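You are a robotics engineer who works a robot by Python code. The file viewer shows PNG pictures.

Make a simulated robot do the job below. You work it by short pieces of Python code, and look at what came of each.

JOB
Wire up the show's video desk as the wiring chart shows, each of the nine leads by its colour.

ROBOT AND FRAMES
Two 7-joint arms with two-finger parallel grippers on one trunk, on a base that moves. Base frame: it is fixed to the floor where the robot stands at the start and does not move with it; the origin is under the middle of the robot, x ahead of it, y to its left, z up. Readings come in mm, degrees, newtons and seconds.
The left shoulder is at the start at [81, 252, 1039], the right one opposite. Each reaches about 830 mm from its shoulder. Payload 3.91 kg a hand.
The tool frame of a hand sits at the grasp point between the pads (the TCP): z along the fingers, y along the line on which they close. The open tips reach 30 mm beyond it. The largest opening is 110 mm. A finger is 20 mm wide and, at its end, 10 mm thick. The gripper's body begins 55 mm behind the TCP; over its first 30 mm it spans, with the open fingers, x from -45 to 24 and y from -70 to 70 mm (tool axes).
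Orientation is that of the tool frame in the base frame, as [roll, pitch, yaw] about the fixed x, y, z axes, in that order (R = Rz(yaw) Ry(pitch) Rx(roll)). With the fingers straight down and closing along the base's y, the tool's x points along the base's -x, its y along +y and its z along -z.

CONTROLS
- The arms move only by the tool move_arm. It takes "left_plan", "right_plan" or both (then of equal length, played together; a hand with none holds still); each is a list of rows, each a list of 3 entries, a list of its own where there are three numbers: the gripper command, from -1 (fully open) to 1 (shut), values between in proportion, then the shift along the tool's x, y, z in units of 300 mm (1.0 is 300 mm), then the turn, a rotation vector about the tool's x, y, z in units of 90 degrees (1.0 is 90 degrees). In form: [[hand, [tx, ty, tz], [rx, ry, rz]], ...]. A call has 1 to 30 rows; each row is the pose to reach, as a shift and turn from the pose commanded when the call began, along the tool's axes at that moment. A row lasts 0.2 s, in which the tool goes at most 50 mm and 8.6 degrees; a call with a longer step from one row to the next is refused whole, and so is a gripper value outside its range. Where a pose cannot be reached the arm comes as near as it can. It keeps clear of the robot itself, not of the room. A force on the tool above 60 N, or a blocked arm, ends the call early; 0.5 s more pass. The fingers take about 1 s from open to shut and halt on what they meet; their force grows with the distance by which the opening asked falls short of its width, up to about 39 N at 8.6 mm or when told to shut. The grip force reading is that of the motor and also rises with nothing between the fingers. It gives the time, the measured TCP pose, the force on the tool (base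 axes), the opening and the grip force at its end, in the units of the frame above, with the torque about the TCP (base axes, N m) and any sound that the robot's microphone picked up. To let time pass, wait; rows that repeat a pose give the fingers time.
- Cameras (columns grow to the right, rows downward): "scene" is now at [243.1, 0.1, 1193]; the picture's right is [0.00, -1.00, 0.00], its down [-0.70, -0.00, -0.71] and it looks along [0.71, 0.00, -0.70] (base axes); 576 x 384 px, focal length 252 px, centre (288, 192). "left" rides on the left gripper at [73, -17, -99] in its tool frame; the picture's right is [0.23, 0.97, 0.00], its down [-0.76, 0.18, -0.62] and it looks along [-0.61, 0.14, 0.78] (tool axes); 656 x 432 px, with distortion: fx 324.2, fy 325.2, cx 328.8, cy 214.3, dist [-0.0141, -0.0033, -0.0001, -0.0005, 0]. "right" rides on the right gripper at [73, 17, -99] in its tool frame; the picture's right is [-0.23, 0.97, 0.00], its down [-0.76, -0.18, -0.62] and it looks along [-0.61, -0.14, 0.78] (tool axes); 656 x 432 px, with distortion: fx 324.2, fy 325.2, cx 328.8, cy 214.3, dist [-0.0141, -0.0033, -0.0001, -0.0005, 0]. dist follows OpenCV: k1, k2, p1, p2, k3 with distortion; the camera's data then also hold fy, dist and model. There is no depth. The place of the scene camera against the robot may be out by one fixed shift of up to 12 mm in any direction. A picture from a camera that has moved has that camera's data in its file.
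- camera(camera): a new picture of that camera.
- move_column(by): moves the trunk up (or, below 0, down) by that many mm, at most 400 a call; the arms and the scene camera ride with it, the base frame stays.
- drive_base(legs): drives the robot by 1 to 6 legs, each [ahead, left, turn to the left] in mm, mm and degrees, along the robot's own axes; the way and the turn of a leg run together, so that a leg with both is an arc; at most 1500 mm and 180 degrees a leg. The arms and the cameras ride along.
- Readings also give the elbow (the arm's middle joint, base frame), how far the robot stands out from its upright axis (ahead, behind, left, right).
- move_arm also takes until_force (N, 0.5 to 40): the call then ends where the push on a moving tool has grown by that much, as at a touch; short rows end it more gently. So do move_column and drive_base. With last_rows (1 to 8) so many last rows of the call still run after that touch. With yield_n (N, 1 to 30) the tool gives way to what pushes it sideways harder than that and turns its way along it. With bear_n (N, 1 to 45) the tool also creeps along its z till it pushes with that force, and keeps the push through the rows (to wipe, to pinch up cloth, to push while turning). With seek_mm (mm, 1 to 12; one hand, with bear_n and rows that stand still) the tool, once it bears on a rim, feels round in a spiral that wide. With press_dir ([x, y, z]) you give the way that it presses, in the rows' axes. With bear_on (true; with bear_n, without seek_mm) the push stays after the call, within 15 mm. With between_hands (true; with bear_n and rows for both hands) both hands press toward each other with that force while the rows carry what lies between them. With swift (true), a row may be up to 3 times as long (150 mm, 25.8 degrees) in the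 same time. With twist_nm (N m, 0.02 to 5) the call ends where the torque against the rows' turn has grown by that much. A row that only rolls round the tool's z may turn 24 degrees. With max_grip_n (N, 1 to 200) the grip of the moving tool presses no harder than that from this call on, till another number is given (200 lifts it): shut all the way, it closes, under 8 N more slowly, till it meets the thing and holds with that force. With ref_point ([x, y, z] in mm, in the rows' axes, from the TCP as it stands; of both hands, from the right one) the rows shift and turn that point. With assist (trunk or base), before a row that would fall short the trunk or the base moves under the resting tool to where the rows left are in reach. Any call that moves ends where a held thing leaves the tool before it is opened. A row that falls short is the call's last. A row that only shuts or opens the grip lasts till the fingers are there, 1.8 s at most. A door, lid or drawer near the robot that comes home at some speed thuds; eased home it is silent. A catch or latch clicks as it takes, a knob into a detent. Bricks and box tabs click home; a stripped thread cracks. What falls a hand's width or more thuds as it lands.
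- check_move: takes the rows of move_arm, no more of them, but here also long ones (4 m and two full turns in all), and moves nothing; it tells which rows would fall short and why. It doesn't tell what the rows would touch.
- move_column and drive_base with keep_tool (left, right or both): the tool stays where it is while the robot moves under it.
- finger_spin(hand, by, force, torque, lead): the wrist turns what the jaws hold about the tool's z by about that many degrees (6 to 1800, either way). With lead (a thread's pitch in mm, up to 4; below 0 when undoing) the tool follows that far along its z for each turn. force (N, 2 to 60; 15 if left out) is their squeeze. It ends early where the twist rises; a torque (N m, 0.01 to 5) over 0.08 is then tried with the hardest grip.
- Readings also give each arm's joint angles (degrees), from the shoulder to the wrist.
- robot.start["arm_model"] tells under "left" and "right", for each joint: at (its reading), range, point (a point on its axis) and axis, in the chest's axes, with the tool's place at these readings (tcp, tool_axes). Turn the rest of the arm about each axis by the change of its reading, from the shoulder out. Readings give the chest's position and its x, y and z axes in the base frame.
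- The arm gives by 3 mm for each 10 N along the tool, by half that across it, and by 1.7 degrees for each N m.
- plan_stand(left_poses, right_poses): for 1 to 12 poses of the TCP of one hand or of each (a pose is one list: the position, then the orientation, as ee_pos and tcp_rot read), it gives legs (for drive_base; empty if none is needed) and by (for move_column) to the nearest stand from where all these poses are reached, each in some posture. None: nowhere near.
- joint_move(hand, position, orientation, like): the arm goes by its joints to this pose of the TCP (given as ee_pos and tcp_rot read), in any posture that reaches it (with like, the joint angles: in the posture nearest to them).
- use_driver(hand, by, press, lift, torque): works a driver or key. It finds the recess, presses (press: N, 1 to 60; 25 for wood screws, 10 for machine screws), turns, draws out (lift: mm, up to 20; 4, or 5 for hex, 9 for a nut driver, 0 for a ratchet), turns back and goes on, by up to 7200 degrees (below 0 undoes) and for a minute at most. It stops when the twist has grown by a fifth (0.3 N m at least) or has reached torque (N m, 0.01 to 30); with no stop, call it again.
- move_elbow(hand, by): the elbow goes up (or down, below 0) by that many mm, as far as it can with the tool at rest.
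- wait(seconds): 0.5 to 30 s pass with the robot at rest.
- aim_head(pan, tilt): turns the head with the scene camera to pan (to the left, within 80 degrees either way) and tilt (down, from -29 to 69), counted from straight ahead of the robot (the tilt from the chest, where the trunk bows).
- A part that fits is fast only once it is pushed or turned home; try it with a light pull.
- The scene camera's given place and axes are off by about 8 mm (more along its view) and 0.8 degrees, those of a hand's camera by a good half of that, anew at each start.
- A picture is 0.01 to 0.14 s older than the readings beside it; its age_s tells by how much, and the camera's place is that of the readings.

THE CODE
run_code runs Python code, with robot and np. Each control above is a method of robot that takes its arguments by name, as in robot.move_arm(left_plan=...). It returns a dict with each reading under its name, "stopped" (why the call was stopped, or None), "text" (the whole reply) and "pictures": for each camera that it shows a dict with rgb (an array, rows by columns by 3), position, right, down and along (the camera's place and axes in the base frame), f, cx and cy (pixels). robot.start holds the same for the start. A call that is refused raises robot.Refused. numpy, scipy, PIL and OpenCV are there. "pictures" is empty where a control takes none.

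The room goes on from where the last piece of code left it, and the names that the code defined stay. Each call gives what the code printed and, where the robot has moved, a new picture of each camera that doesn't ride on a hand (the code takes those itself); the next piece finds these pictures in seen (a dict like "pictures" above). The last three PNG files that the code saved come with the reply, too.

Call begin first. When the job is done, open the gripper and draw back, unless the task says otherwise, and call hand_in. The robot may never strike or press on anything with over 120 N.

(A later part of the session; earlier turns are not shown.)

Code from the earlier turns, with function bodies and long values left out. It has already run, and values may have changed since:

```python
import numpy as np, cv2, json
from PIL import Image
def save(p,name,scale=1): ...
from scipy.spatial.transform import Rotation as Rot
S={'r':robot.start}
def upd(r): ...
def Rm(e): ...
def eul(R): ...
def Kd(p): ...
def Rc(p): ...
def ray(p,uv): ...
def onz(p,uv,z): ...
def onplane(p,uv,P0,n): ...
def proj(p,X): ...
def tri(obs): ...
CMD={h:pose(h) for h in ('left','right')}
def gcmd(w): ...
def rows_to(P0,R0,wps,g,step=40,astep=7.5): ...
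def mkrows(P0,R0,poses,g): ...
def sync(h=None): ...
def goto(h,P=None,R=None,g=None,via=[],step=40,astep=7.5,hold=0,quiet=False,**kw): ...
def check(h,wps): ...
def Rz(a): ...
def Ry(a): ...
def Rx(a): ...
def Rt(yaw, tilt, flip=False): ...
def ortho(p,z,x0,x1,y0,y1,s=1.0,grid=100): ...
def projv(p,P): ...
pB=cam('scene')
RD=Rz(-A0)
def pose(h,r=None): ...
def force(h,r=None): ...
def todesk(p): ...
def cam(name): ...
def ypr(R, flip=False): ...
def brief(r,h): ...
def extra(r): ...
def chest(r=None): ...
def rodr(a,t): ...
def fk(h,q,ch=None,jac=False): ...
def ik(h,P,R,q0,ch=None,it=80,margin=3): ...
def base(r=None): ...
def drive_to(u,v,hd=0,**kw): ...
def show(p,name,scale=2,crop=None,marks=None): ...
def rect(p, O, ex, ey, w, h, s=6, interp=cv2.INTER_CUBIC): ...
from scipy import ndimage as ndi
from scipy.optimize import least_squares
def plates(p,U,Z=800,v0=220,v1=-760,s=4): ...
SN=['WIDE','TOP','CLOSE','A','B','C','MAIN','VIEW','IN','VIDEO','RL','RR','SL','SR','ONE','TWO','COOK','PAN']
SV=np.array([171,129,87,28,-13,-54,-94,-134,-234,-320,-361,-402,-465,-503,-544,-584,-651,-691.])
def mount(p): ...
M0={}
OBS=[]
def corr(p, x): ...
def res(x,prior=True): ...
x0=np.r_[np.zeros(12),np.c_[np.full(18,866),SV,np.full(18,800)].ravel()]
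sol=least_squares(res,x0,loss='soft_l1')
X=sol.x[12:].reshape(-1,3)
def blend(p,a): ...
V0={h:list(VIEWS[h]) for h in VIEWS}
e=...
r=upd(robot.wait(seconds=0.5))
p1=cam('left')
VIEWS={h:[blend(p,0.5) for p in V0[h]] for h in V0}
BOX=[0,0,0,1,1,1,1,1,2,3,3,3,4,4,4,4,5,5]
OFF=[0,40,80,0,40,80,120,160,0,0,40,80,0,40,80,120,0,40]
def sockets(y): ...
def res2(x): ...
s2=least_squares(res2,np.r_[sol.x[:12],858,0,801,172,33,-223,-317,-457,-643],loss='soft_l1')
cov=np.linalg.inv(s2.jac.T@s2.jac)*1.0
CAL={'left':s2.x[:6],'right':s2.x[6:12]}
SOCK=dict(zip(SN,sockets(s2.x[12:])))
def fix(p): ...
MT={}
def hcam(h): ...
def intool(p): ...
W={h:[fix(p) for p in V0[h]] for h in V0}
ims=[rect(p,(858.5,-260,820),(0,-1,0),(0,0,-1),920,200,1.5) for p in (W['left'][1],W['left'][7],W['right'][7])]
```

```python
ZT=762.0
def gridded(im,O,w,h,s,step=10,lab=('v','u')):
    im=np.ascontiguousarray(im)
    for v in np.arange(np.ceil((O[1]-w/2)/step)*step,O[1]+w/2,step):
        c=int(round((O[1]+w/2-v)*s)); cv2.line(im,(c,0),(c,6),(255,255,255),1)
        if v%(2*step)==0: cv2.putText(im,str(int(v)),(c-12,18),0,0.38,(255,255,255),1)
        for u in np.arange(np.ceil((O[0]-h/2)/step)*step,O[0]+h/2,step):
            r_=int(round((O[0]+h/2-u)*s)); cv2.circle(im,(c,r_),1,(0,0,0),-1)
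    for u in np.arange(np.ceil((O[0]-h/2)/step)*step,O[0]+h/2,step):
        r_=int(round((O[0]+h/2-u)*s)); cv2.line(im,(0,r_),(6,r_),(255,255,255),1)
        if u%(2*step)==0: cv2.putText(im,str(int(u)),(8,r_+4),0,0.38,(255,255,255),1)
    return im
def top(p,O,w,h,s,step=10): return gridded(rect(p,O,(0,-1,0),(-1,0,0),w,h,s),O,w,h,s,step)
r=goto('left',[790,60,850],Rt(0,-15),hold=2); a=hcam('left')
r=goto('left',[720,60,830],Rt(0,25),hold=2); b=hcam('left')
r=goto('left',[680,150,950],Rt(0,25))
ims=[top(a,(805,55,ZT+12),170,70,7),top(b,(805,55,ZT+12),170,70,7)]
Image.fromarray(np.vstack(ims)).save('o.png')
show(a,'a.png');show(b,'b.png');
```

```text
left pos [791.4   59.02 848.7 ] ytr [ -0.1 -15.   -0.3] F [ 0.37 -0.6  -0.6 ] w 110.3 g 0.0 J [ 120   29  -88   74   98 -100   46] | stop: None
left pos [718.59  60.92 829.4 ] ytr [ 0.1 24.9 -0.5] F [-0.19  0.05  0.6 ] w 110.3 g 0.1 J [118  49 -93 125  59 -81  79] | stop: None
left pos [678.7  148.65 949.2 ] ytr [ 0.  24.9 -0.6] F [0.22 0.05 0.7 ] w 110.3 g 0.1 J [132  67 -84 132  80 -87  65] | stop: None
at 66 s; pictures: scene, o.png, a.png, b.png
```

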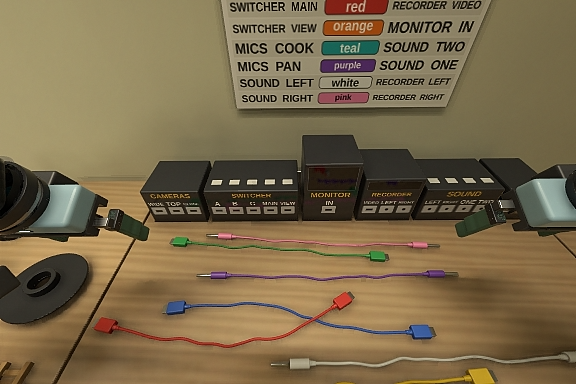

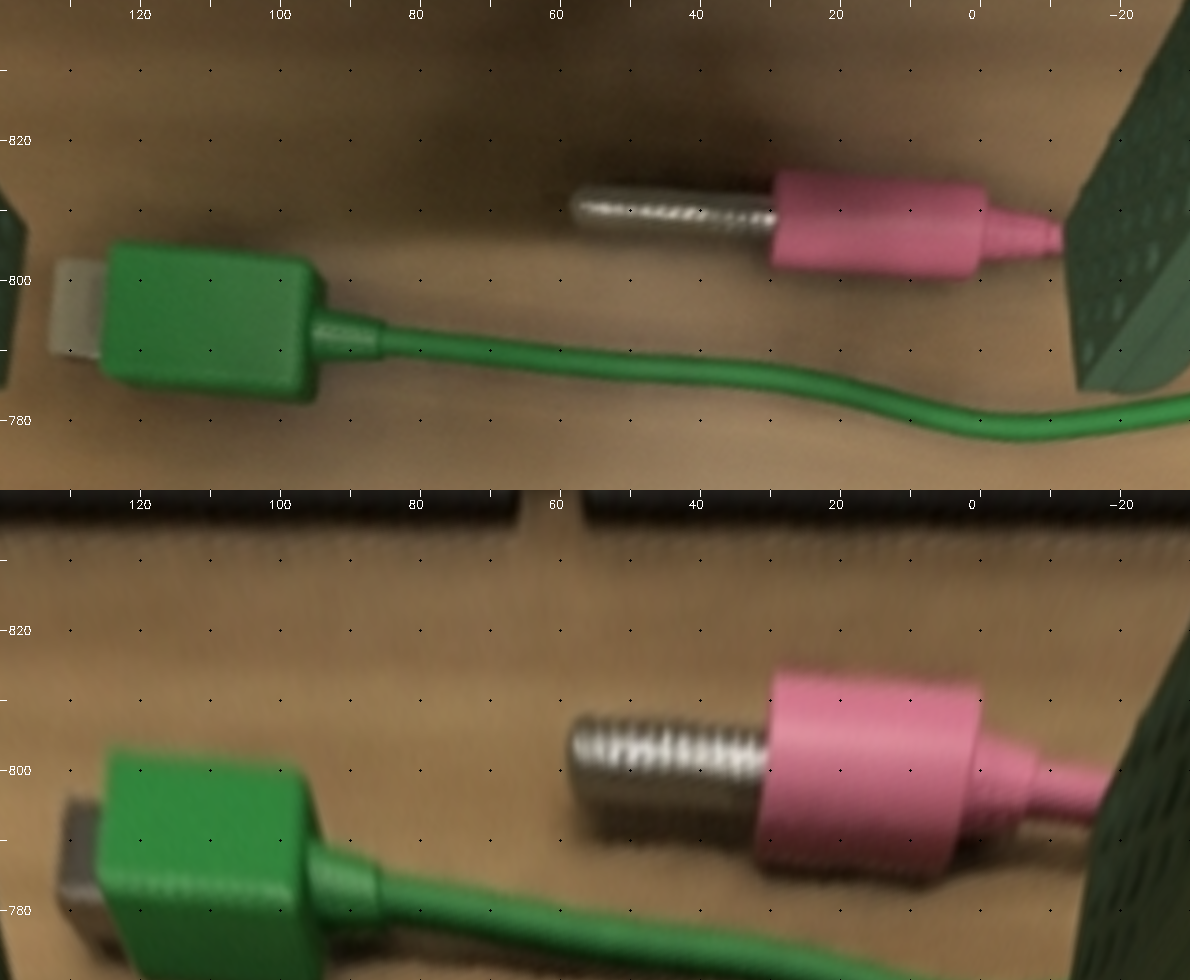

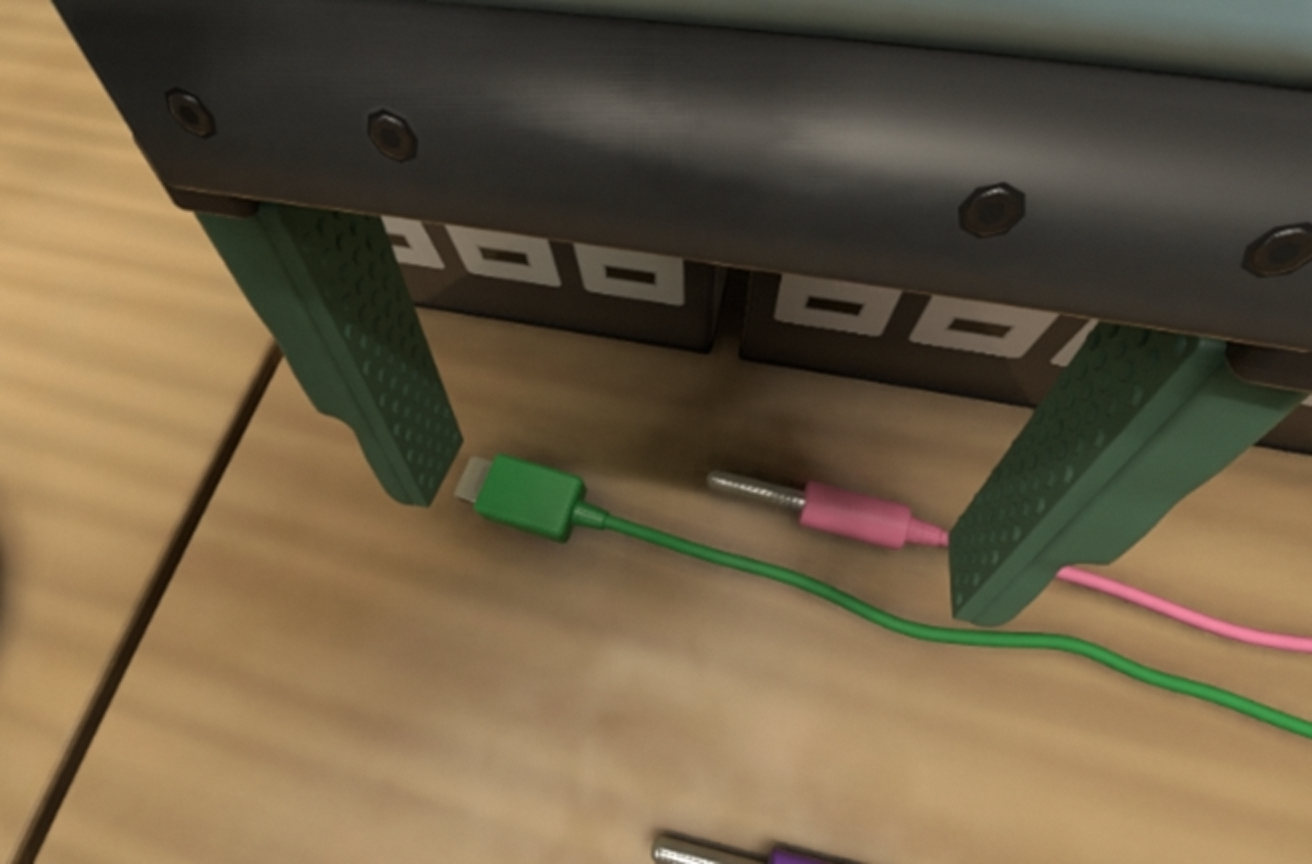

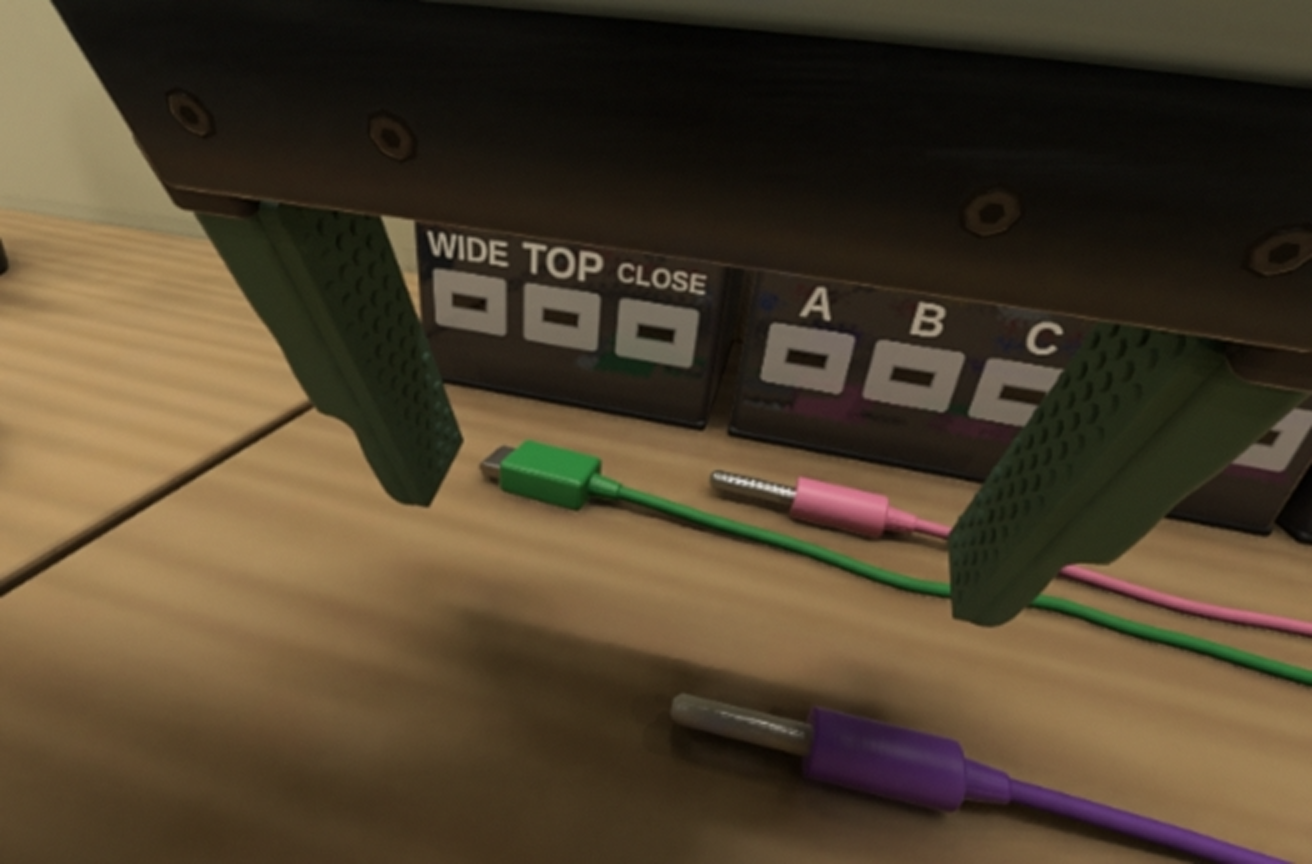

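```python
def track(h,q0,wps,ch=None,start=None):
    q=np.array(q0,float); P0,R0=start or fk(h,q,ch)[:2]; out=[]
    for P,R in wps:
        worst=0
        for Pi,Ri in rows_to(P0,R0,[(P,R)],0,60,15):
            q,e,pts=ik(h,Pi,Ri,q,ch); worst=max(worst,e)
        out.append((q.copy(),worst,pts[3])); P0,R0=np.array(P,float),R
    return out
C,RC=chest(); print(C)
qR=np.array(S['r']['right_joint angles']); qF=qR.copy(); qF[4]+=180; qF[5]*=-1; qF[6]+=180
print(fk('right',qR)[0],fk('right',qF)[0],ypr(fk('right',qF)[1]))
wps=[((715,-400,794),Rt(-90,25)),((830,-683,826),Rt(0,25)),((715,-290,794),Rt(90,25)),((830,-538,826),Rt(0,25)),((783,-400,794),Rt(-90,25)),((780,-100,794),Rt(90,25)),((830,-398,826),Rt(0,25))]
for dv in (0,-100):
  for q0 in (qR,qF):
    print(dv)
    for (q,e,el) in track('right',q0,wps,(C+[0,dv,0],RC)): print('  ',np.round(q),round(e,1),el)
```

```text
[ 278.14 -130.49 1056.7 ]
[ 680.25 -447.67  952.15] [ 680.15 -447.64  952.06] [ 0.12 24.9  -0.24]
0
   [ 107.   42.  -83.  106. -114.  112.  -29.] 0.0 [ 552.39 -581.91  974.35]
   [ 131.   68. -110.   76.  -90.   53. -169.] 8.3 [ 443.55 -681.13 1055.84]
   [ 151.   34. -144.  121. -110.   22. -169.] 61.5 [ 555.62 -557.16 1158.32]
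   [ 154.   53. -144.   93.  -88.   40. -142.] 48.5 [ 491.44 -636.79 1135.13]
   [ 144.   23. -137.   89.  -82.   75.  -33.] 0.3 [ 594.93 -496.94 1134.96]
   [ 148.   31. -118.   99. -103.   36. -169.] 249.0 [ 570.18 -532.69 1158.82]
   [ 149.   40. -135.  100.  -99.   46. -117.] 166.7 [ 545.85 -580.09 1141.41]
0
   [ 107.   42.  -83.  106.   66. -112.  151.] 0.0 [ 552.43 -581.87  974.37]
   [113.  68. -84.  74.  85. -61.   6.] 0.3 [ 442.12 -681.08 1022.19]
   [110.  49. -86. 107.  94. -65. -35.] 0.1 [ 528.14 -614.54  991.26]
   [114.  63. -85.  93.  72. -65.  33.] 0.0 [ 469.56 -665.54 1019.18]
   [ 110.   35.  -84.   89.   64. -108.  141.] 0.2 [ 576.66 -548.64  981.51]
   [114.  15. -91.  79.  94. -63. -29.] 0.1 [ 618.83 -441.87  995.06]
   [122.  49. -96. 100.  67. -68.  56.] 0.1 [ 533.8  -614.98 1036.87]
-100
   [ 111.   26.  -88.  100. -109.  112.  -18.] 0.1 [ 598.23 -604.99  982.05]
   [ 119.   66.  -93.   89. -102.   61. -154.] 0.2 [ 456.93 -773.94 1033.21]
   [ 153.   16. -144.  114.  -97.   14. -169.] 116.4 [ 588.29 -559.58 1183.82]
   [ 149.   45. -135.   99.  -98.   46. -123.] 27.5 [ 528.16 -703.36 1135.29]
   [ 138.   13. -128.   82.  -81.   81.  -27.] 0.2 [ 616.98 -533.81 1114.04]
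   [ 151.   11. -136.   85.  -82.   28. -169.] 253.6 [ 596.34 -524.45 1181.53]
   [ 126.   35. -102.   98. -113.   69. -111.] 142.7 [ 582.33 -651.05 1054.52]
-100
   [ 111.   26.  -88.  100.   71. -112.  162.] 0.1 [ 598.25 -604.95  982.08]
   [119.  66. -93.  89.  78. -61.  26.] 0.2 [ 456.98 -773.91 1033.22]
   [116.  34. -94. 104.  92. -60. -23.] 0.0 [ 582.38 -646.18 1004.9 ]
   [121.  54. -95.  99.  68. -67.  50.] 0.0 [ 513.92 -733.75 1033.89]
   [ 114.   21.  -90.   82.   70. -107.  150.] 0.2 [ 611.11 -574.4   994.68]
   [115.  -2. -92.  63.  95. -62. -29.] 0.2 [ 622.34 -443.76  997.83]
   [ 127.   35. -103.   98.   68.  -69.   69.] 0.2 [ 582.46 -650.75 1055.97]
at 66 s; pictures: none, as the robot has not moved
```

```python
r=goto('right',[620,-480,1010],Rt(0,30))
def jmove(h,P,R,like):
    r=upd(robot.joint_move(hand=h,position=list(map(float,RD.T@np.array(P,float))),orientation=list(map(float,eul(RD.T@R))),like=list(map(float,like)))); sync(h); brief(r,h); print(extra(r)); return r
q=np.array(S['r']['right_joint angles']); q[4]+=180; q[5]*=-1; q[6]+=180; print(q)
try:
    r=jmove('right',[620,-480,1010],Rt(0,30),q)
except robot.Refused as e: print('refused',e)
```

```text
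right pos [ 620.99 -477.57 1011.1 ] ytr [ 0.1 30.2 -0.2] F [-0.45  0.72  1.1 ] w 110.0 g 0.0 J [ 129   83  -65  139  -92   92 -126] | stop: None
[128.6  83.4 -64.9 138.7  88.5 -92.5  54.4]
right pos [ 619.34 -479.34 1009.6 ] ytr [ 0.  30.2 -0. ] F [ 0.06  0.7  -0.1 ] w 110.0 g 0.0 J [112  84 -50 139  87 -93  54] | stop: None
[]
at 73 s; pictures: scene
```

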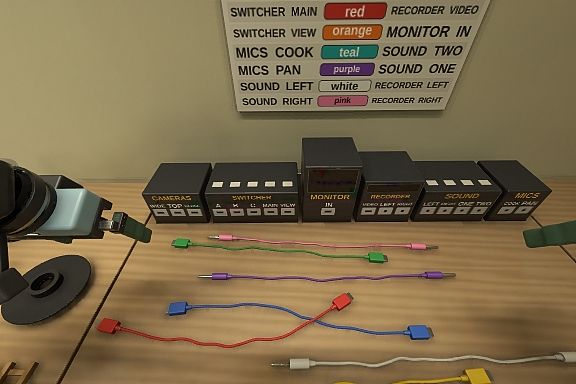

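```python
pBd=todesk(pB); print('card',onz(pBd,(418/1.5,240/1.5),762),onz(pBd,(587/1.5,264/1.5),762))
r=drive_to(215,-200)
KIND={c:'hdmi' for c in ('green','yellow','blue','red','orange')}; KIND.update({c:'jack' for c in ('teal','purple','white','pink')})
DIM={'hdmi':dict(w=21,t=11,tip=10),'jack':dict(w=13,t=13,tip=30)}
def cmask(rgb,c):
    hsv=cv2.cvtColor(cv2.GaussianBlur(rgb,(0,0),0.6).astype(np.float32)/255,cv2.COLOR_RGB2HSV); H,Sa,V=hsv[...,0],hsv[...,1],hsv[...,2]
    def hr(a,b): return ((H-a)%360)<((b-a)%360)
    return {'purple':hr(245,325)&(Sa>.3),'pink':hr(315,3)&(Sa>.25)&(Sa<.72)&(V>.3),'red':hr(345,14)&(Sa>.68),'orange':hr(12,30)&(Sa>.72)&(V>.35),
     'yellow':hr(38,58)&(Sa>.7)&(V>.3),'green':hr(85,155)&(Sa>.52),'teal':hr(130,200)&(Sa>.45)&(V>.2),'blue':hr(200,250)&(Sa>.35),'white':(Sa<.33)&(V>.42)}[c]
def cyl(x0,x1,r0,r1=None,n=20):
    r1=r0 if r1 is None else r1; a=np.linspace(0,2*np.pi,n,endpoint=False)
    return np.r_[np.c_[np.full(n,x0),r0*np.cos(a),r0*np.sin(a)],np.c_[np.full(n,x1),r1*np.cos(a),r1*np.sin(a)]]
def box(x0,x1,w,t,c=0):
    if c==0: return np.array([[x,y,z] for x in (x0,x1) for y in (-w/2,w/2) for z in (-t/2,t/2)])
    out=[]
    for x,sx in ((x0,1),(x1,-1)):
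        for sy in(-1,1):
            for sz in (-1,1):
                out+=[[x,sy*(w/2-c),sz*(t/2-c)],[x+sx*c,sy*w/2,sz*(t/2-c)],[x+sx*c,sy*(w/2-c),sz*t/2]]
    return np.array(out)
PARTS={'hdmi':[box(-30,0,21,11,1.0),cyl(-40,-30,2.6,3.6),box(0,10,14,4.5)],'jack':[cyl(-30,0,6.5),cyl(-40,-30,2.6,3.6),np.r_[cyl(0,28,3.17),cyl(29,30,2.7,1.5)]]}
def hull(p,pts):
    uv=projv(p,pts).astype(np.float32); return cv2.convexHull(uv)[:,0,:].astype(float)
def sdf(Hl,xy):
    c=Hl.mean(0); e=np.roll(Hl,-1,0)-Hl; L=np.linalg.norm(e,axis=1); ok=L>1e-3
    n=np.c_[e[ok,1],-e[ok,0]]/L[ok,None]; n*=np.sign(((Hl[ok]-c)*n).sum(1))[:,None]
    return (xy@n.T-(Hl[ok]*n).sum(1)).max(1)
def Rp(yaw,pitch=0,roll=0): return Rz(yaw)@Ry(-pitch)@Rx(roll)
def draw(p,items,name=None,scale=5,half=(70,55),centre=None):
    # items: list of point sets (3D) whose hulls are drawn
    Hs=[hull(p,it) for it in items]
    c=np.vstack(Hs).mean(0) if centre is None else centre
    x0=int(np.clip(c[0]-half[0],0,p['rgb'].shape[1]-2*half[0])); y0=int(np.clip(c[1]-half[1],0,p['rgb'].shape[0]-2*half[1]))
    im=cv2.resize(p['rgb'][y0:y0+2*half[1],x0:x0+2*half[0]],None,fx=scale,fy=scale,interpolation=cv2.INTER_CUBIC)
    for Hl in Hs:
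        cv2.polylines(im,[np.round(((Hl-[x0,y0]+.5)*scale-.5)*16).astype(np.int32)],True,(0,255,255),1,cv2.LINE_AA,4)
    if p['name']!='scene': im=np.ascontiguousarray(im[::-1,::-1])
    if name: Image.fromarray(im).save(name)
    return im
def placed(kind,O,R): return [pt@R.T+O for pt in PARTS[kind]]
def fit_table(p,c,u,v,yaw,search=14):
    # (u,v): middle of the plug's body; returns the front face middle and yaw
    kind=KIND[c]; z=ZT+DIM[kind]['t']/2
    m=cmask(p['rgb'],c).astype(np.float32)
    Hl=hull(p,np.array([[u+a,v+b,z+d] for a in(-30-search,30+search) for b in(-30-search,30+search) for d in (-7,7)]))
    x0,y0=np.maximum(Hl.min(0),0).astype(int); x1,y1=np.minimum(Hl.max(0),[m.shape[1]-1,m.shape[0]-1]).astype(int)
    yy,xx=np.mgrid[y0:y1,x0:x1]; xy=np.c_[xx.ravel(),yy.ravel()].astype(float); mm=m[y0:y1,x0:x1].ravel()
    def model(x):
        R=Rp(x[2]); O=np.array([x[0],x[1],z])+15*R[:,0]; return O,R
    def rs(x,sg):
        parts=placed(kind,*model(x))[:2]
        d=np.minimum(*[sdf(hull(p,pt),xy) for pt in parts]); return 1/(1+np.exp(np.clip(d/sg,-30,30)))-mm
    x=np.array([u,v,yaw],float)
    for sg in (4,1.5,0.5): x=least_squares(rs,x,args=(sg,),diff_step=None,x_scale=[1,1,3],max_nfev=25).x
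    O,R=model(x); ins=rs(x,0.5)+mm>.5
    print(c,'body',x,'cover',round(float(mm[ins].mean()),2))
    return O,x[2],draw(p,placed(kind,O,R))
TILT=25; AHEAD=26.5
def grasp_pose(c,O,yaw,clear=1.0,tilt=TILT,ahead=AHEAD):
    a=Rz(yaw)[:,0]; depth=30*np.cos(np.radians(tilt))+8.5*np.sin(np.radians(tilt))
    P=O-ahead*a; P[2]=ZT+depth+clear
    return P,Rt(yaw,tilt)
O=np.array([715,-427,768.]); P,R=grasp_pose('purple',O,-90)
r=goto('right',P+[0,0,45],R,g=gcmd(40),via=[(P+[0,-40,130],Rt(-70,25))],hold=2)
p=hcam('right'); show(p,'r.png')
O,yaw,im=fit_table(p,'purple',715,-412,-90); Image.fromarray(im).save('f.png')
```

```text
card [ 452.36 -946.31  762.  ] [  45.2  -946.56  762.  ]
base [ 210.62 -200.94   -0.3 ] dt 1.6 None []
right pos [ 713.48 -400.58  839.  ] ytr [-89.9  25.2  -0.1] F [0.53 0.49 0.  ] w 40.1 g 0.1 J [ 128   31 -102  103   84 -103  161] | stop: None
Traceback (most recent call last):
  File "code20", line 67, in <module>
    O,yaw,im=fit_table(p,'purple',715,-412,-90); Image.fromarray(im).save('f.png')
             ~~~~~~~~~^^^^^^^^^^^^^^^^^^^^^^^^^
  File "code20", line 55, in fit_table
    for sg in (4,1.5,0.5): x=least_squares(rs,x,args=(sg,),diff_step=None,x_scale=[1,1,3],max_nfev=25).x
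                             ~~~~~~~~~~~~~^^^^^^^^^^^^^^^^^^^^^^^^^^^^^^^^^^^^^^^^^^^^^^^^^^^^^^^^^^^^
  File "code20", line 53, in rs
    d=np.minimum(*[sdf(hull(p,pt),xy) for pt in parts]); return 1/(1+np.exp(np.clip(d/sg,-30,30)))-mm
                   ~~~^^^^^^^^^^^^^^^
  File "code20", line 28, in sdf
    return (xy@n.T-(Hl[ok]*n).sum(1)).max(1)
           ~~~~~~~~~~~~~~~~~~~~~~~~~~~~~~^^^
ValueError: zero-size array to reduction operation maximum which has no identity
at 78 s; pictures: scene, r.png
```

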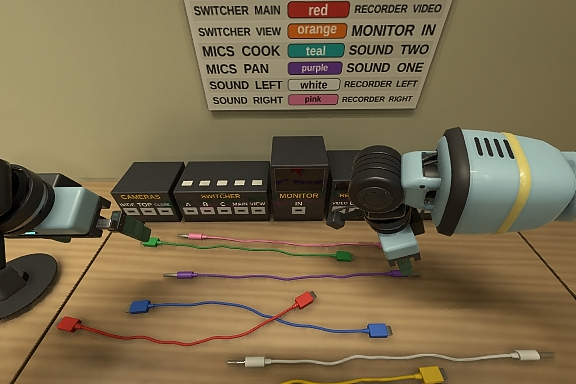

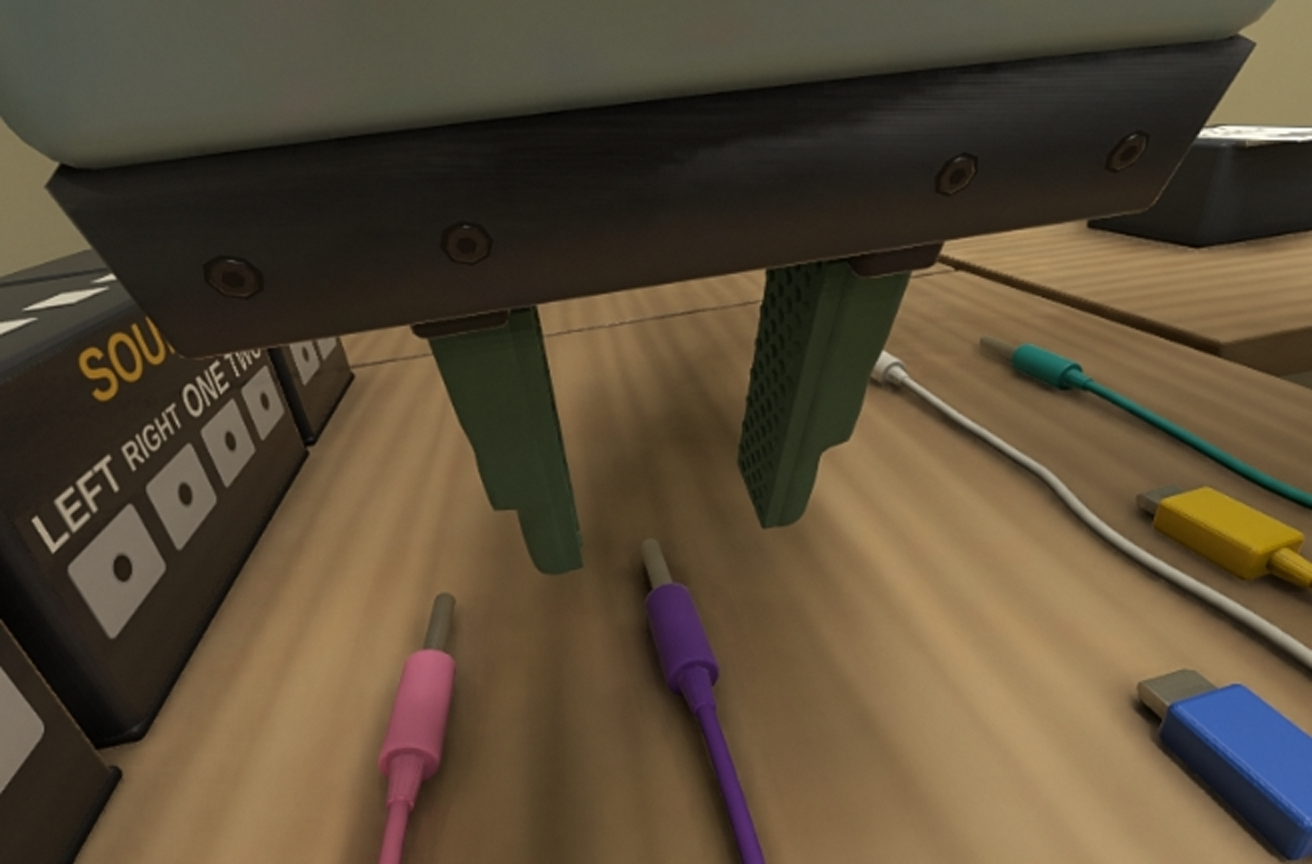

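```python
def hull(p,pts):
    uv=projv(p,pts); idx=cv2.convexHull(uv.astype(np.float32),returnPoints=False)[:,0]; return uv[idx]
def fit_table(p,c,u,v,yaw,search=14,z=None):
    kind=KIND[c]; z=ZT+DIM[kind]['t']/2 if z is None else z
    m=cmask(p['rgb'],c).astype(np.float32)
    Hl=projv(p,np.array([[u+a,v+b,z+d] for a in(-22-search,22+search) for b in(-22-search,22+search) for d in (-7,7)]))
    x0,y0=np.maximum(Hl.min(0),0).astype(int); x1,y1=np.minimum(Hl.max(0),[m.shape[1]-1,m.shape[0]-1]).astype(int)
    yy,xx=np.mgrid[y0:y1,x0:x1]; xy=np.c_[xx.ravel(),yy.ravel()].astype(float); mm=m[y0:y1,x0:x1].ravel()
    def model(d):
        R=Rp(yaw+d[2]); O=np.array([u+d[0],v+d[1],z])+15*R[:,0]; return O,R
    def rs(x,sg):
        parts=placed(kind,*model(x))[:2]
        d=np.minimum(*[sdf(hull(p,pt),xy) for pt in parts]); return 1/(1+np.exp(np.clip(d/sg,-30,30)))-mm
    x=np.zeros(3)
    mo=cv2.morphologyEx(m[y0:y1,x0:x1],cv2.MORPH_OPEN,cv2.getStructuringElement(cv2.MORPH_ELLIPSE,(13,13)))
    if mo.sum()>50:
        lab,n=ndi.label(mo); k=1+np.argmax(ndi.sum(mo,lab,range(1,n+1)))
        cy,cx=ndi.center_of_mass(lab==k); x[:2]=np.clip(onz(p,(cx+x0,cy+y0),z)[:2]-[u,v],-29,29)
    for sg in (2,0.5): x=least_squares(lambda d:rs(x+d,sg),np.zeros(3),x_scale=[1,1,3],max_nfev=25,bounds=([-20,-20,-35],[20,20,35])).x+x
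    O,R=model(x); ins=rs(x,0.5)+mm>.5
    print(c,'body',x+[u,v,yaw],'cover',round(float(mm[ins].mean()),2))
    return O,yaw+x[2],draw(p,placed(kind,O,R))
O,yaw,im=fit_table(p,'purple',715,-412,-90)
O2,yaw2,im2=fit_table(p,'pink',783,-408,-90)
O3,yaw3,im3=fit_table(p,'yellow',550,-405,-90)
O4,yaw4,im4=fit_table(a,'green',794,110,90)
Image.fromarray(np.vstack([np.hstack([im,im2]),np.hstack([im3,im4])])).save('f.png')
```

```text
purple body [ 711.72 -417.48  -90.14] cover 0.98
pink body [ 780.49 -412.23  -93.76] cover 0.99
yellow body [ 542.65 -411.82  -88.26] cover 0.83
green body [795.03 111.16  78.62] cover 0.47
at 78 s; pictures: f.png
```

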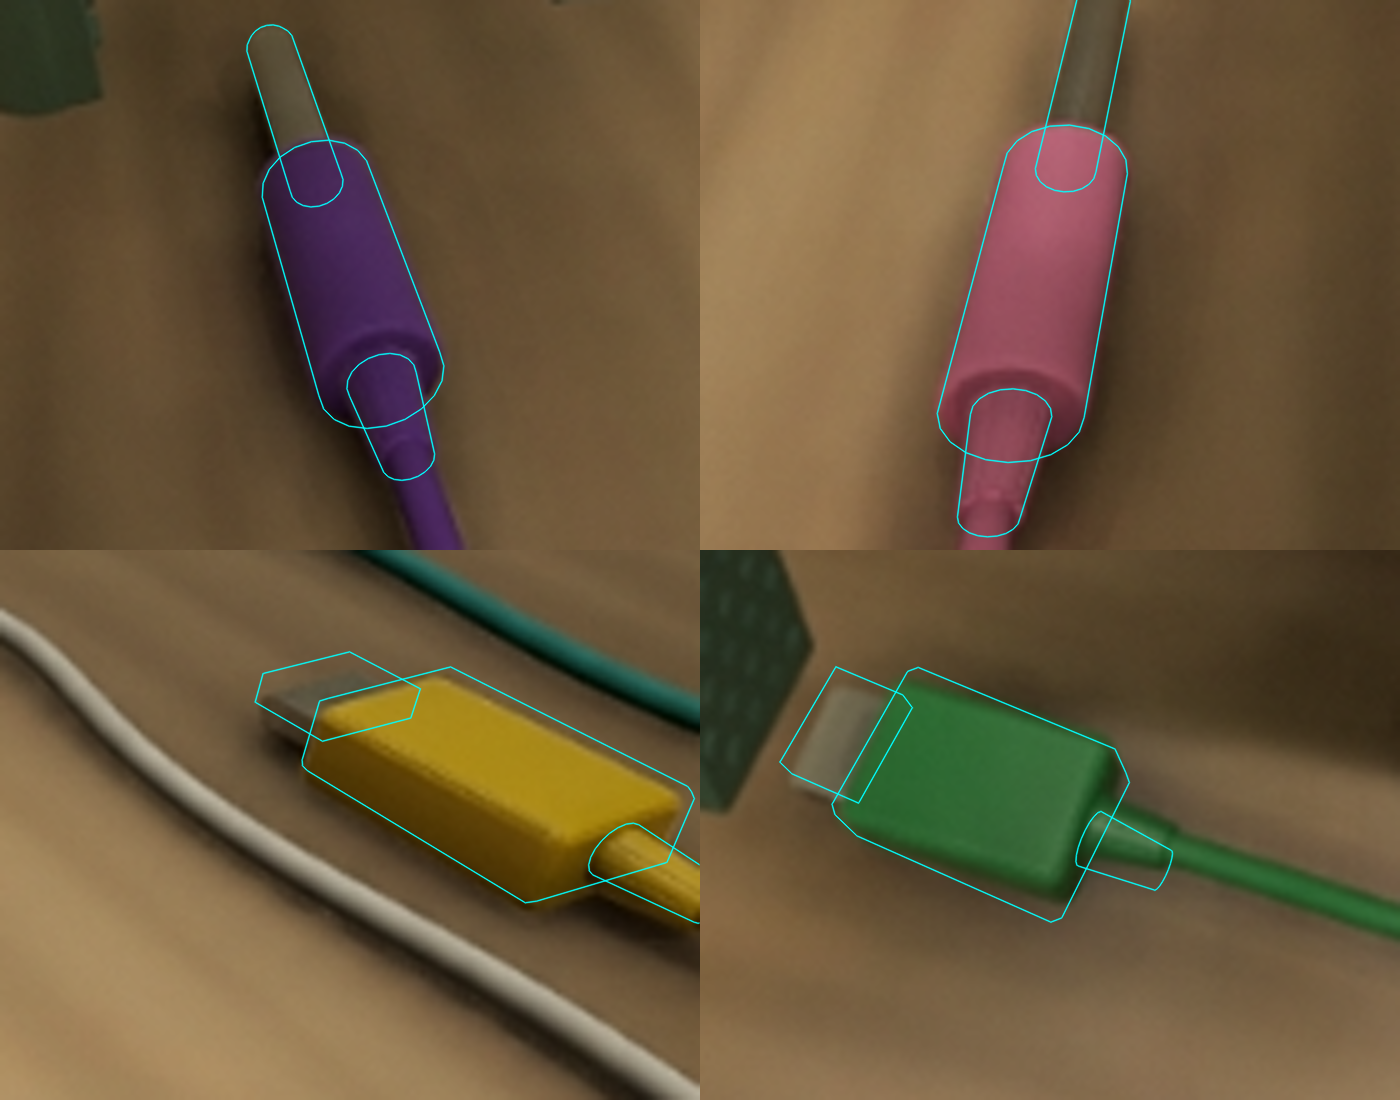

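```python
P,R=grasp_pose('purple',O,yaw); print(P)
r=goto('right',P+[0,0,8],R,g=gcmd(30),step=20,hold=1)
p=hcam('right'); 
r=goto('right',P+[0,0,-6],R,step=1.0,until_force=3)
print(r['text'])
r=upd(robot.wait(seconds=0.5)); brief(r,'right')
show(hcam('right'),'r.png');
```

```text
[ 711.75 -405.98  793.78]
right pos [ 710.35 -405.59  802.8 ] ytr [-89.9  25.2  -0.1] F [ 0.32 -0.38  0.7 ] w 29.8 g 0.1 J [ 125   31 -105  103   81 -100  162] | stop: None
["stopped in row 14 (right hand): the force on the tool changed by as much as was asked; the commanded pose now lies on the row's line, as far along as the tool got"]
!! short 3.639103387258306 
right pos [ 710.41 -406.64  791.1 ] ytr [-89.9  25.2  -0.1] F [ 0.34 -0.29 -0.4 ] w 29.8 g 0.1 J [ 124   31 -105  102   79  -99  162] | stop: stopped in row 14 (right hand): the force on the tool changed by as much as was asked; the commanded pose now lies on the row's line, as far along as the tool got
time: 81.7
left_ee_pos: [640.9, 232.4, 948.6]
left_tcp_rot: [-179.5, 24.9, -166.6]
left_ft_force: [0.0, 0.0, 0.1]
left_wrist_torque: [-0.02, 0.0, 0.03]
left_width: 110.3
left_gripper_force: 0.1
left_joint angles: [131.4, 67.0, -84.2, 132.3, 79.0, -87.1, 65.4]
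left_elbow: [357.3, 442.4, 1072.5]
right_ee_pos: [784.9, -232.3, 791.1]
right_tcp_rot: [-179.9, 25.2, 103.4]
right_ft_force: [0.4, -0.2, -0.4]
right_wrist_torque: [0.03, -0.01, 0.04]
right_width: 29.8
right_gripper_force: 0.1
right_joint angles: [123.5, 30.7, -105.4, 102.5, 79.4, -99.2, 162.1]
right_elbow: [714.5, -447.1, 1042.5]
right joints allow a turn about the tool's z of: [10.0, -330.0]
trunk travel left (down, up): [-311.0, 203.0]
robot x, y, heading: [251.3, -147.4, 13.0]
stands out: [556.0, 314.0, 612.0, 467.0]
chest position: [313.1, -131.9, 1059.9]
chest axes: [[0.8166, 0.1899, -0.5451], [-0.2265, 0.974, 0.0], [0.5309, 0.1235, 0.8384]]
head pan, tilt: [-0.1, 42.0]
stopped in row 14 (right hand): the force on the tool changed by as much as was asked; the commanded pose now lies on the row's line, as far along as the tool got
right pos [ 710.38 -406.73  791.1 ] ytr [-89.9  25.2  -0.1] F [-0.25  0.26  0.5 ] w 29.8 g 0.2 J [ 124   31 -105  102   79  -99  162] | stop: None
at 82 s; pictures: scene, r.png
```

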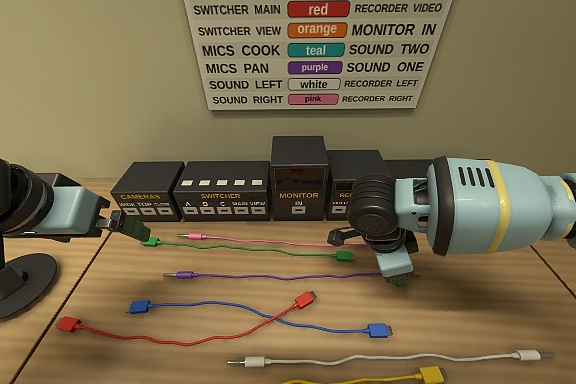

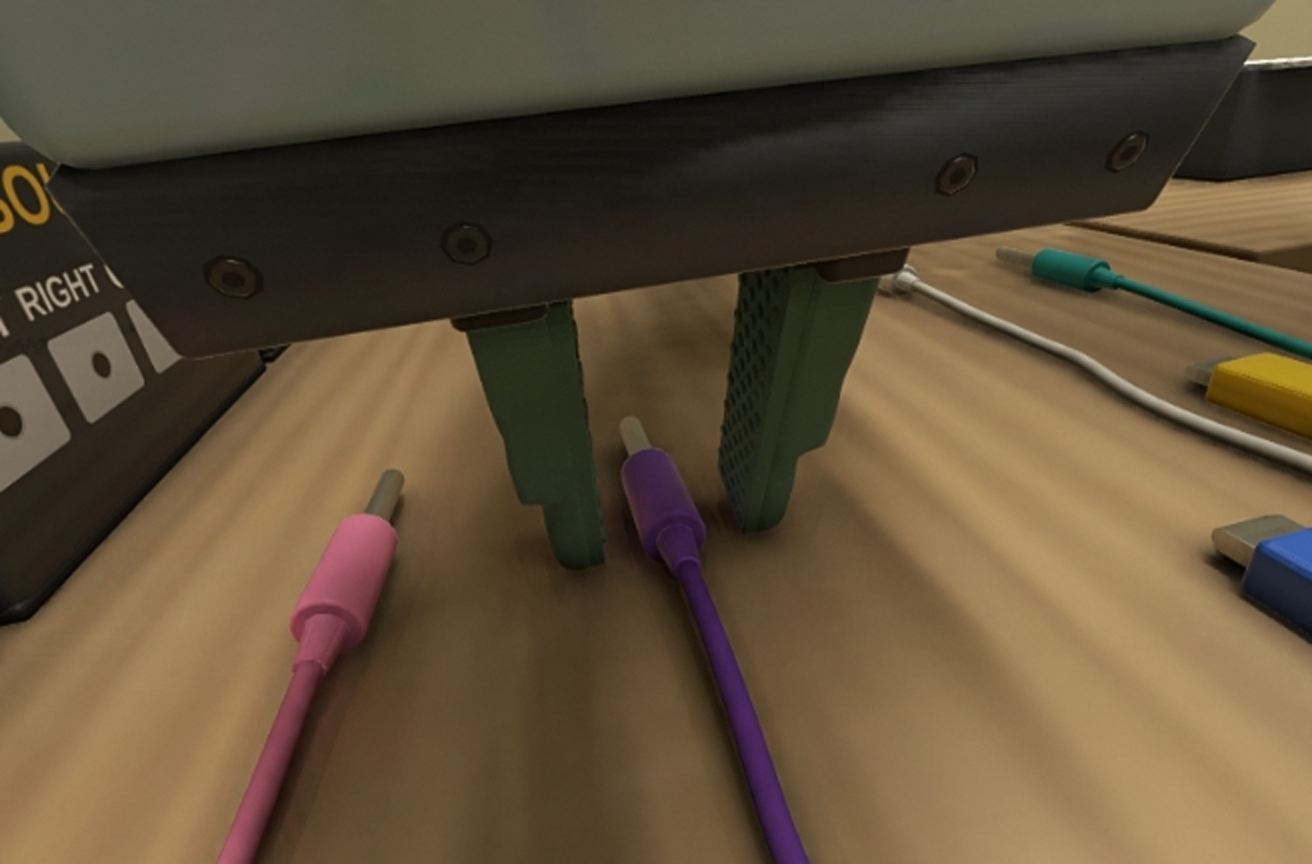

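```python
def nudge(h,d,**kw): return goto(h,CMD[h][0]+np.array(d,float),**kw)
def grip(h,w,**kw):
    g=1.0 if w is None else gcmd(w)
    return goto(h,g=g,hold=1,**kw)
r=nudge('right',[0.6,0,0.7],hold=1)
p=hcam('right'); O,yaw,im0=fit_table(p,'purple',712,-417,-90)
r=grip('right',None)
p1=hcam('right'); O,yaw,im1=fit_table(p1,'purple',712,-417,-90)
P1,R1=pose('right')
print('in tool',R1.T@(O-P1), O-P1)
r=nudge('right',[0,0,60],step=15,hold=2)
p2=hcam('right')
Rnom=Rt(0,TILT).T
def inhand(c,ahead=AHEAD,down=24.0,pitch=0,y=0,yaw=0):
    return Rnom@np.array([ahead,y,-down]), Rnom@Rp(yaw,pitch)
d=O-P1; Oh,Rh=inhand('purple',-d[1],-d[2])
im2=draw(intool(p1),placed('jack',Oh,Rh)); im3=draw(intool(p2),placed('jack',Oh,Rh))
Image.fromarray(np.vstack([np.hstack([im0,im1]),np.hstack([im2,im3])])).save('f.png')
show(p2,'r.png');
```

```text
right pos [ 710.38 -406.73  791.1 ] ytr [-89.9  25.2  -0.1] F [0.17 0.27 1.5 ] w 29.8 g 0.0 J [ 124   31 -105  102   79  -99  162] | stop: None
purple body [ 710.74 -416.56  -90.56] cover 0.88
right pos [ 710.46 -406.85  791.1 ] ytr [-89.9  25.2  -0.1] F [-0.12 -0.07 -1.5 ] w 12.6 g 38.9 J [ 124   31 -105  102   79  -99  162] | stop: None
purple body [ 709.62 -415.75  -92.78] cover 0.87
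in tool [-11.98  -1.56  30.62] [ -1.57 -23.88 -22.6 ]
right pos [ 711.4  -406.77  850.7 ] ytr [-89.9  25.2  -0.1] F [0.44 0.1  0.8 ] w 12.6 g 38.7 J [ 130   32 -103  104   86 -103  161] | stop: None
at 85 s; pictures: scene, f.png, r.png
```

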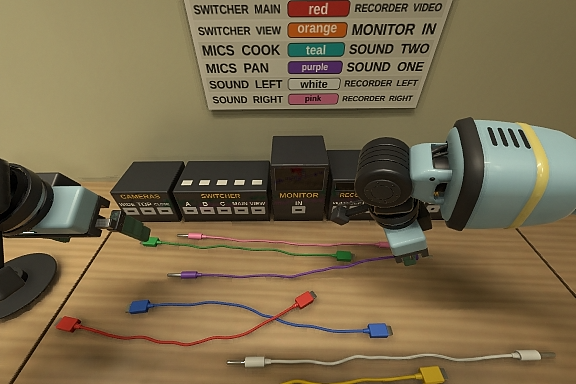

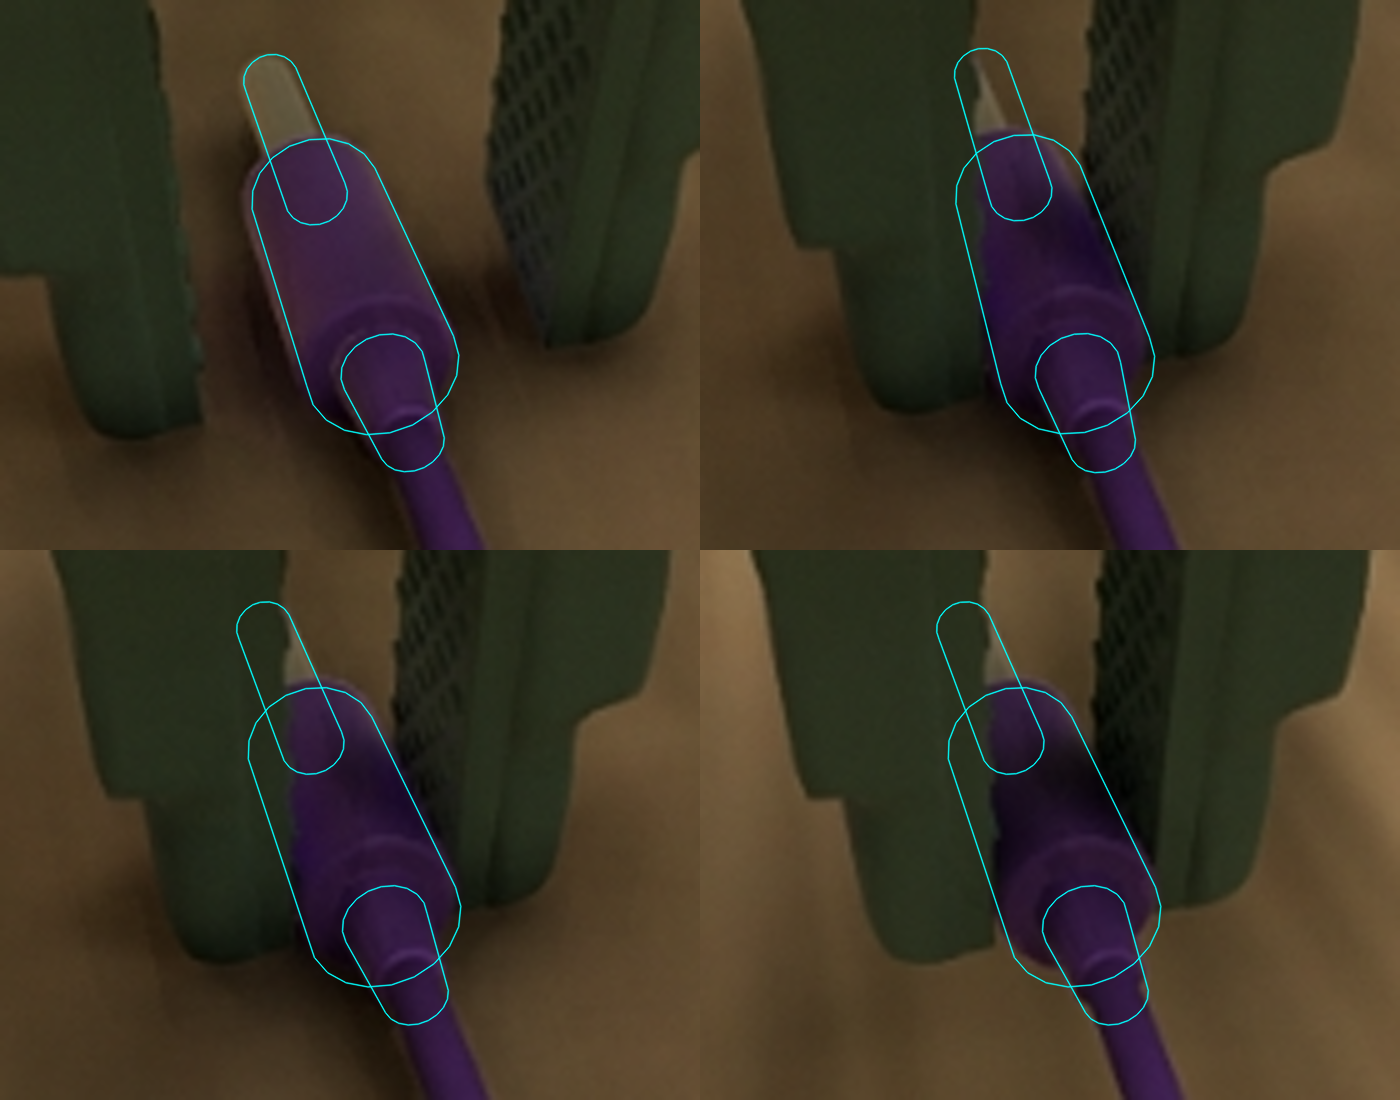

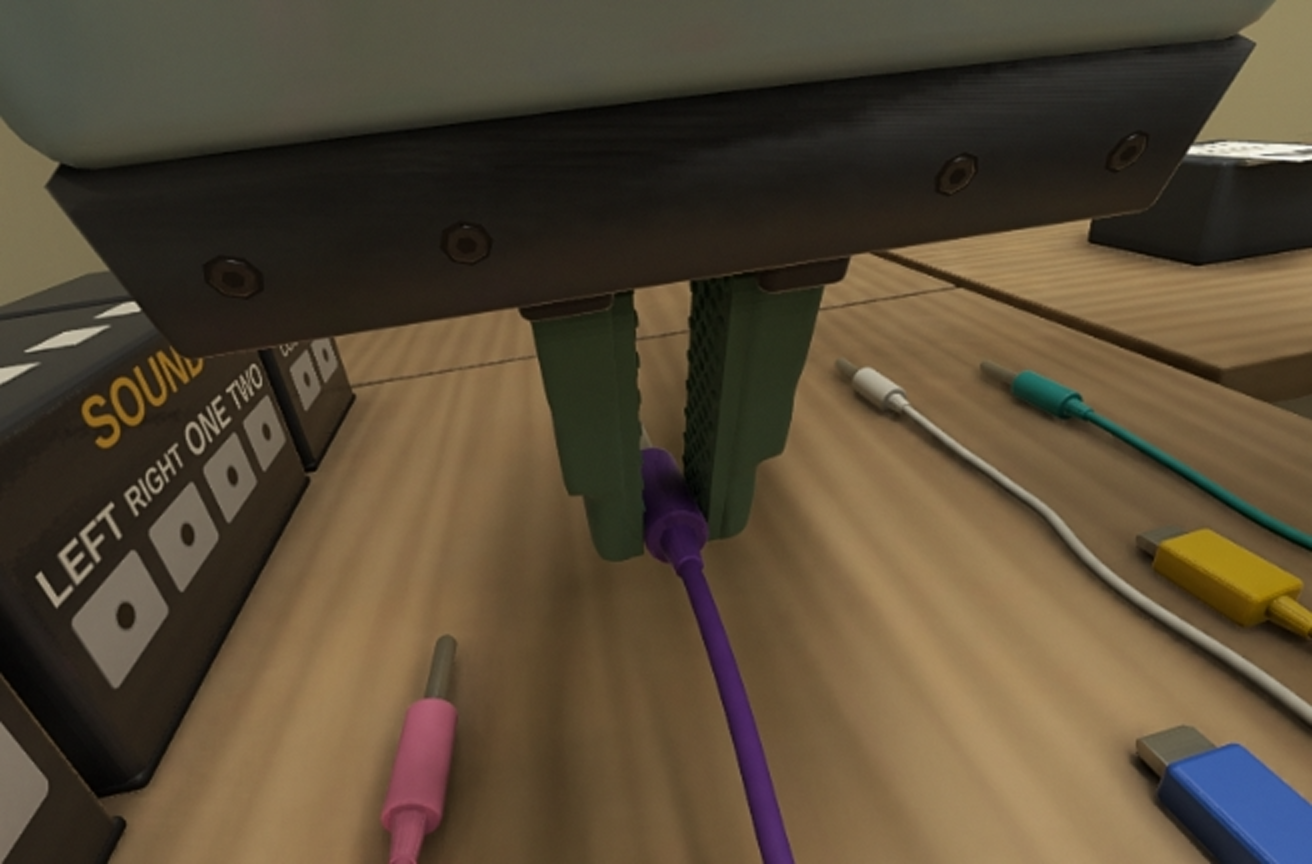

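```python
HELD={'right':dict(c='purple',ahead=24.8,down=23.0,y=0.0,pitch=0.0)}
def tipoff(h):
    H=HELD[h]; O,R=inhand(H['c'],H['ahead'],H['down'],H['pitch'],H['y']); return O+R[:,0]*DIM[KIND[H['c']]]['tip'],R
def sock_pose(h,s,gap,d=(0,0)):
    t,Rh=tipoff(h); R=Rh.T
    return SOCK[s]+np.array([-gap,d[0],d[1]])-R@t,R
def sockmarks(s):
    X=SOCK[s]; out=[X+np.array([[0,a,b] for a in(-16,16) for b in(-12,12)])]
    if s in('RL','RR','SL','SR','ONE','TWO','COOK','PAN'): out.append(X+cyl(0,0.01,4))
    else: out.append(X+np.array([[0,a,b] for a in(-7.8,7.8) for b in(-3,3)]))
    return out
def heldparts(h,p):
    H=HELD[h]; O,R=inhand(H['c'],H['ahead'],H['down'],H['pitch'],H['y'])
    t,Rm_=MT[h]; RT=Rc(p)@Rm_.T; PT=p['position']-RT@t
    return placed(KIND[H['c']],PT+RT@O,RT@R)
P,R=sock_pose('right','PAN',15); print(P,ypr(R))
r=goto('right',P+[0,0,25],R,via=[((730,-560,860),Rt(-70,25))],step=15,astep=6)
r=goto('right',P,R,step=10,hold=2)
p=hcam('right'); show(p,'r.png')
draw(p,heldparts('right',p)+sockmarks('PAN')+sockmarks('COOK'),'f.png',scale=6,half=(100,70));
```

```text
[ 788.55 -683.18  823.24] [ 0. 25.  0.]
right pos [ 788.15 -682.42  846.8 ] ytr [-0.3 25.2  0.3] F [ 0.1  -0.02 -0.1 ] w 12.7 g 39.3 J [ 131   73 -106   94   82  -58   25] | stop: None
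right pos [ 788.38 -683.19  822.1 ] ytr [-0.5 25.3  0.2] F [-0.4   0.92  0.6 ] w 12.6 g 38.5 J [ 128   73 -106   94   80  -55   25] | stop: None
at 91 s; pictures: scene, r.png, f.png
```

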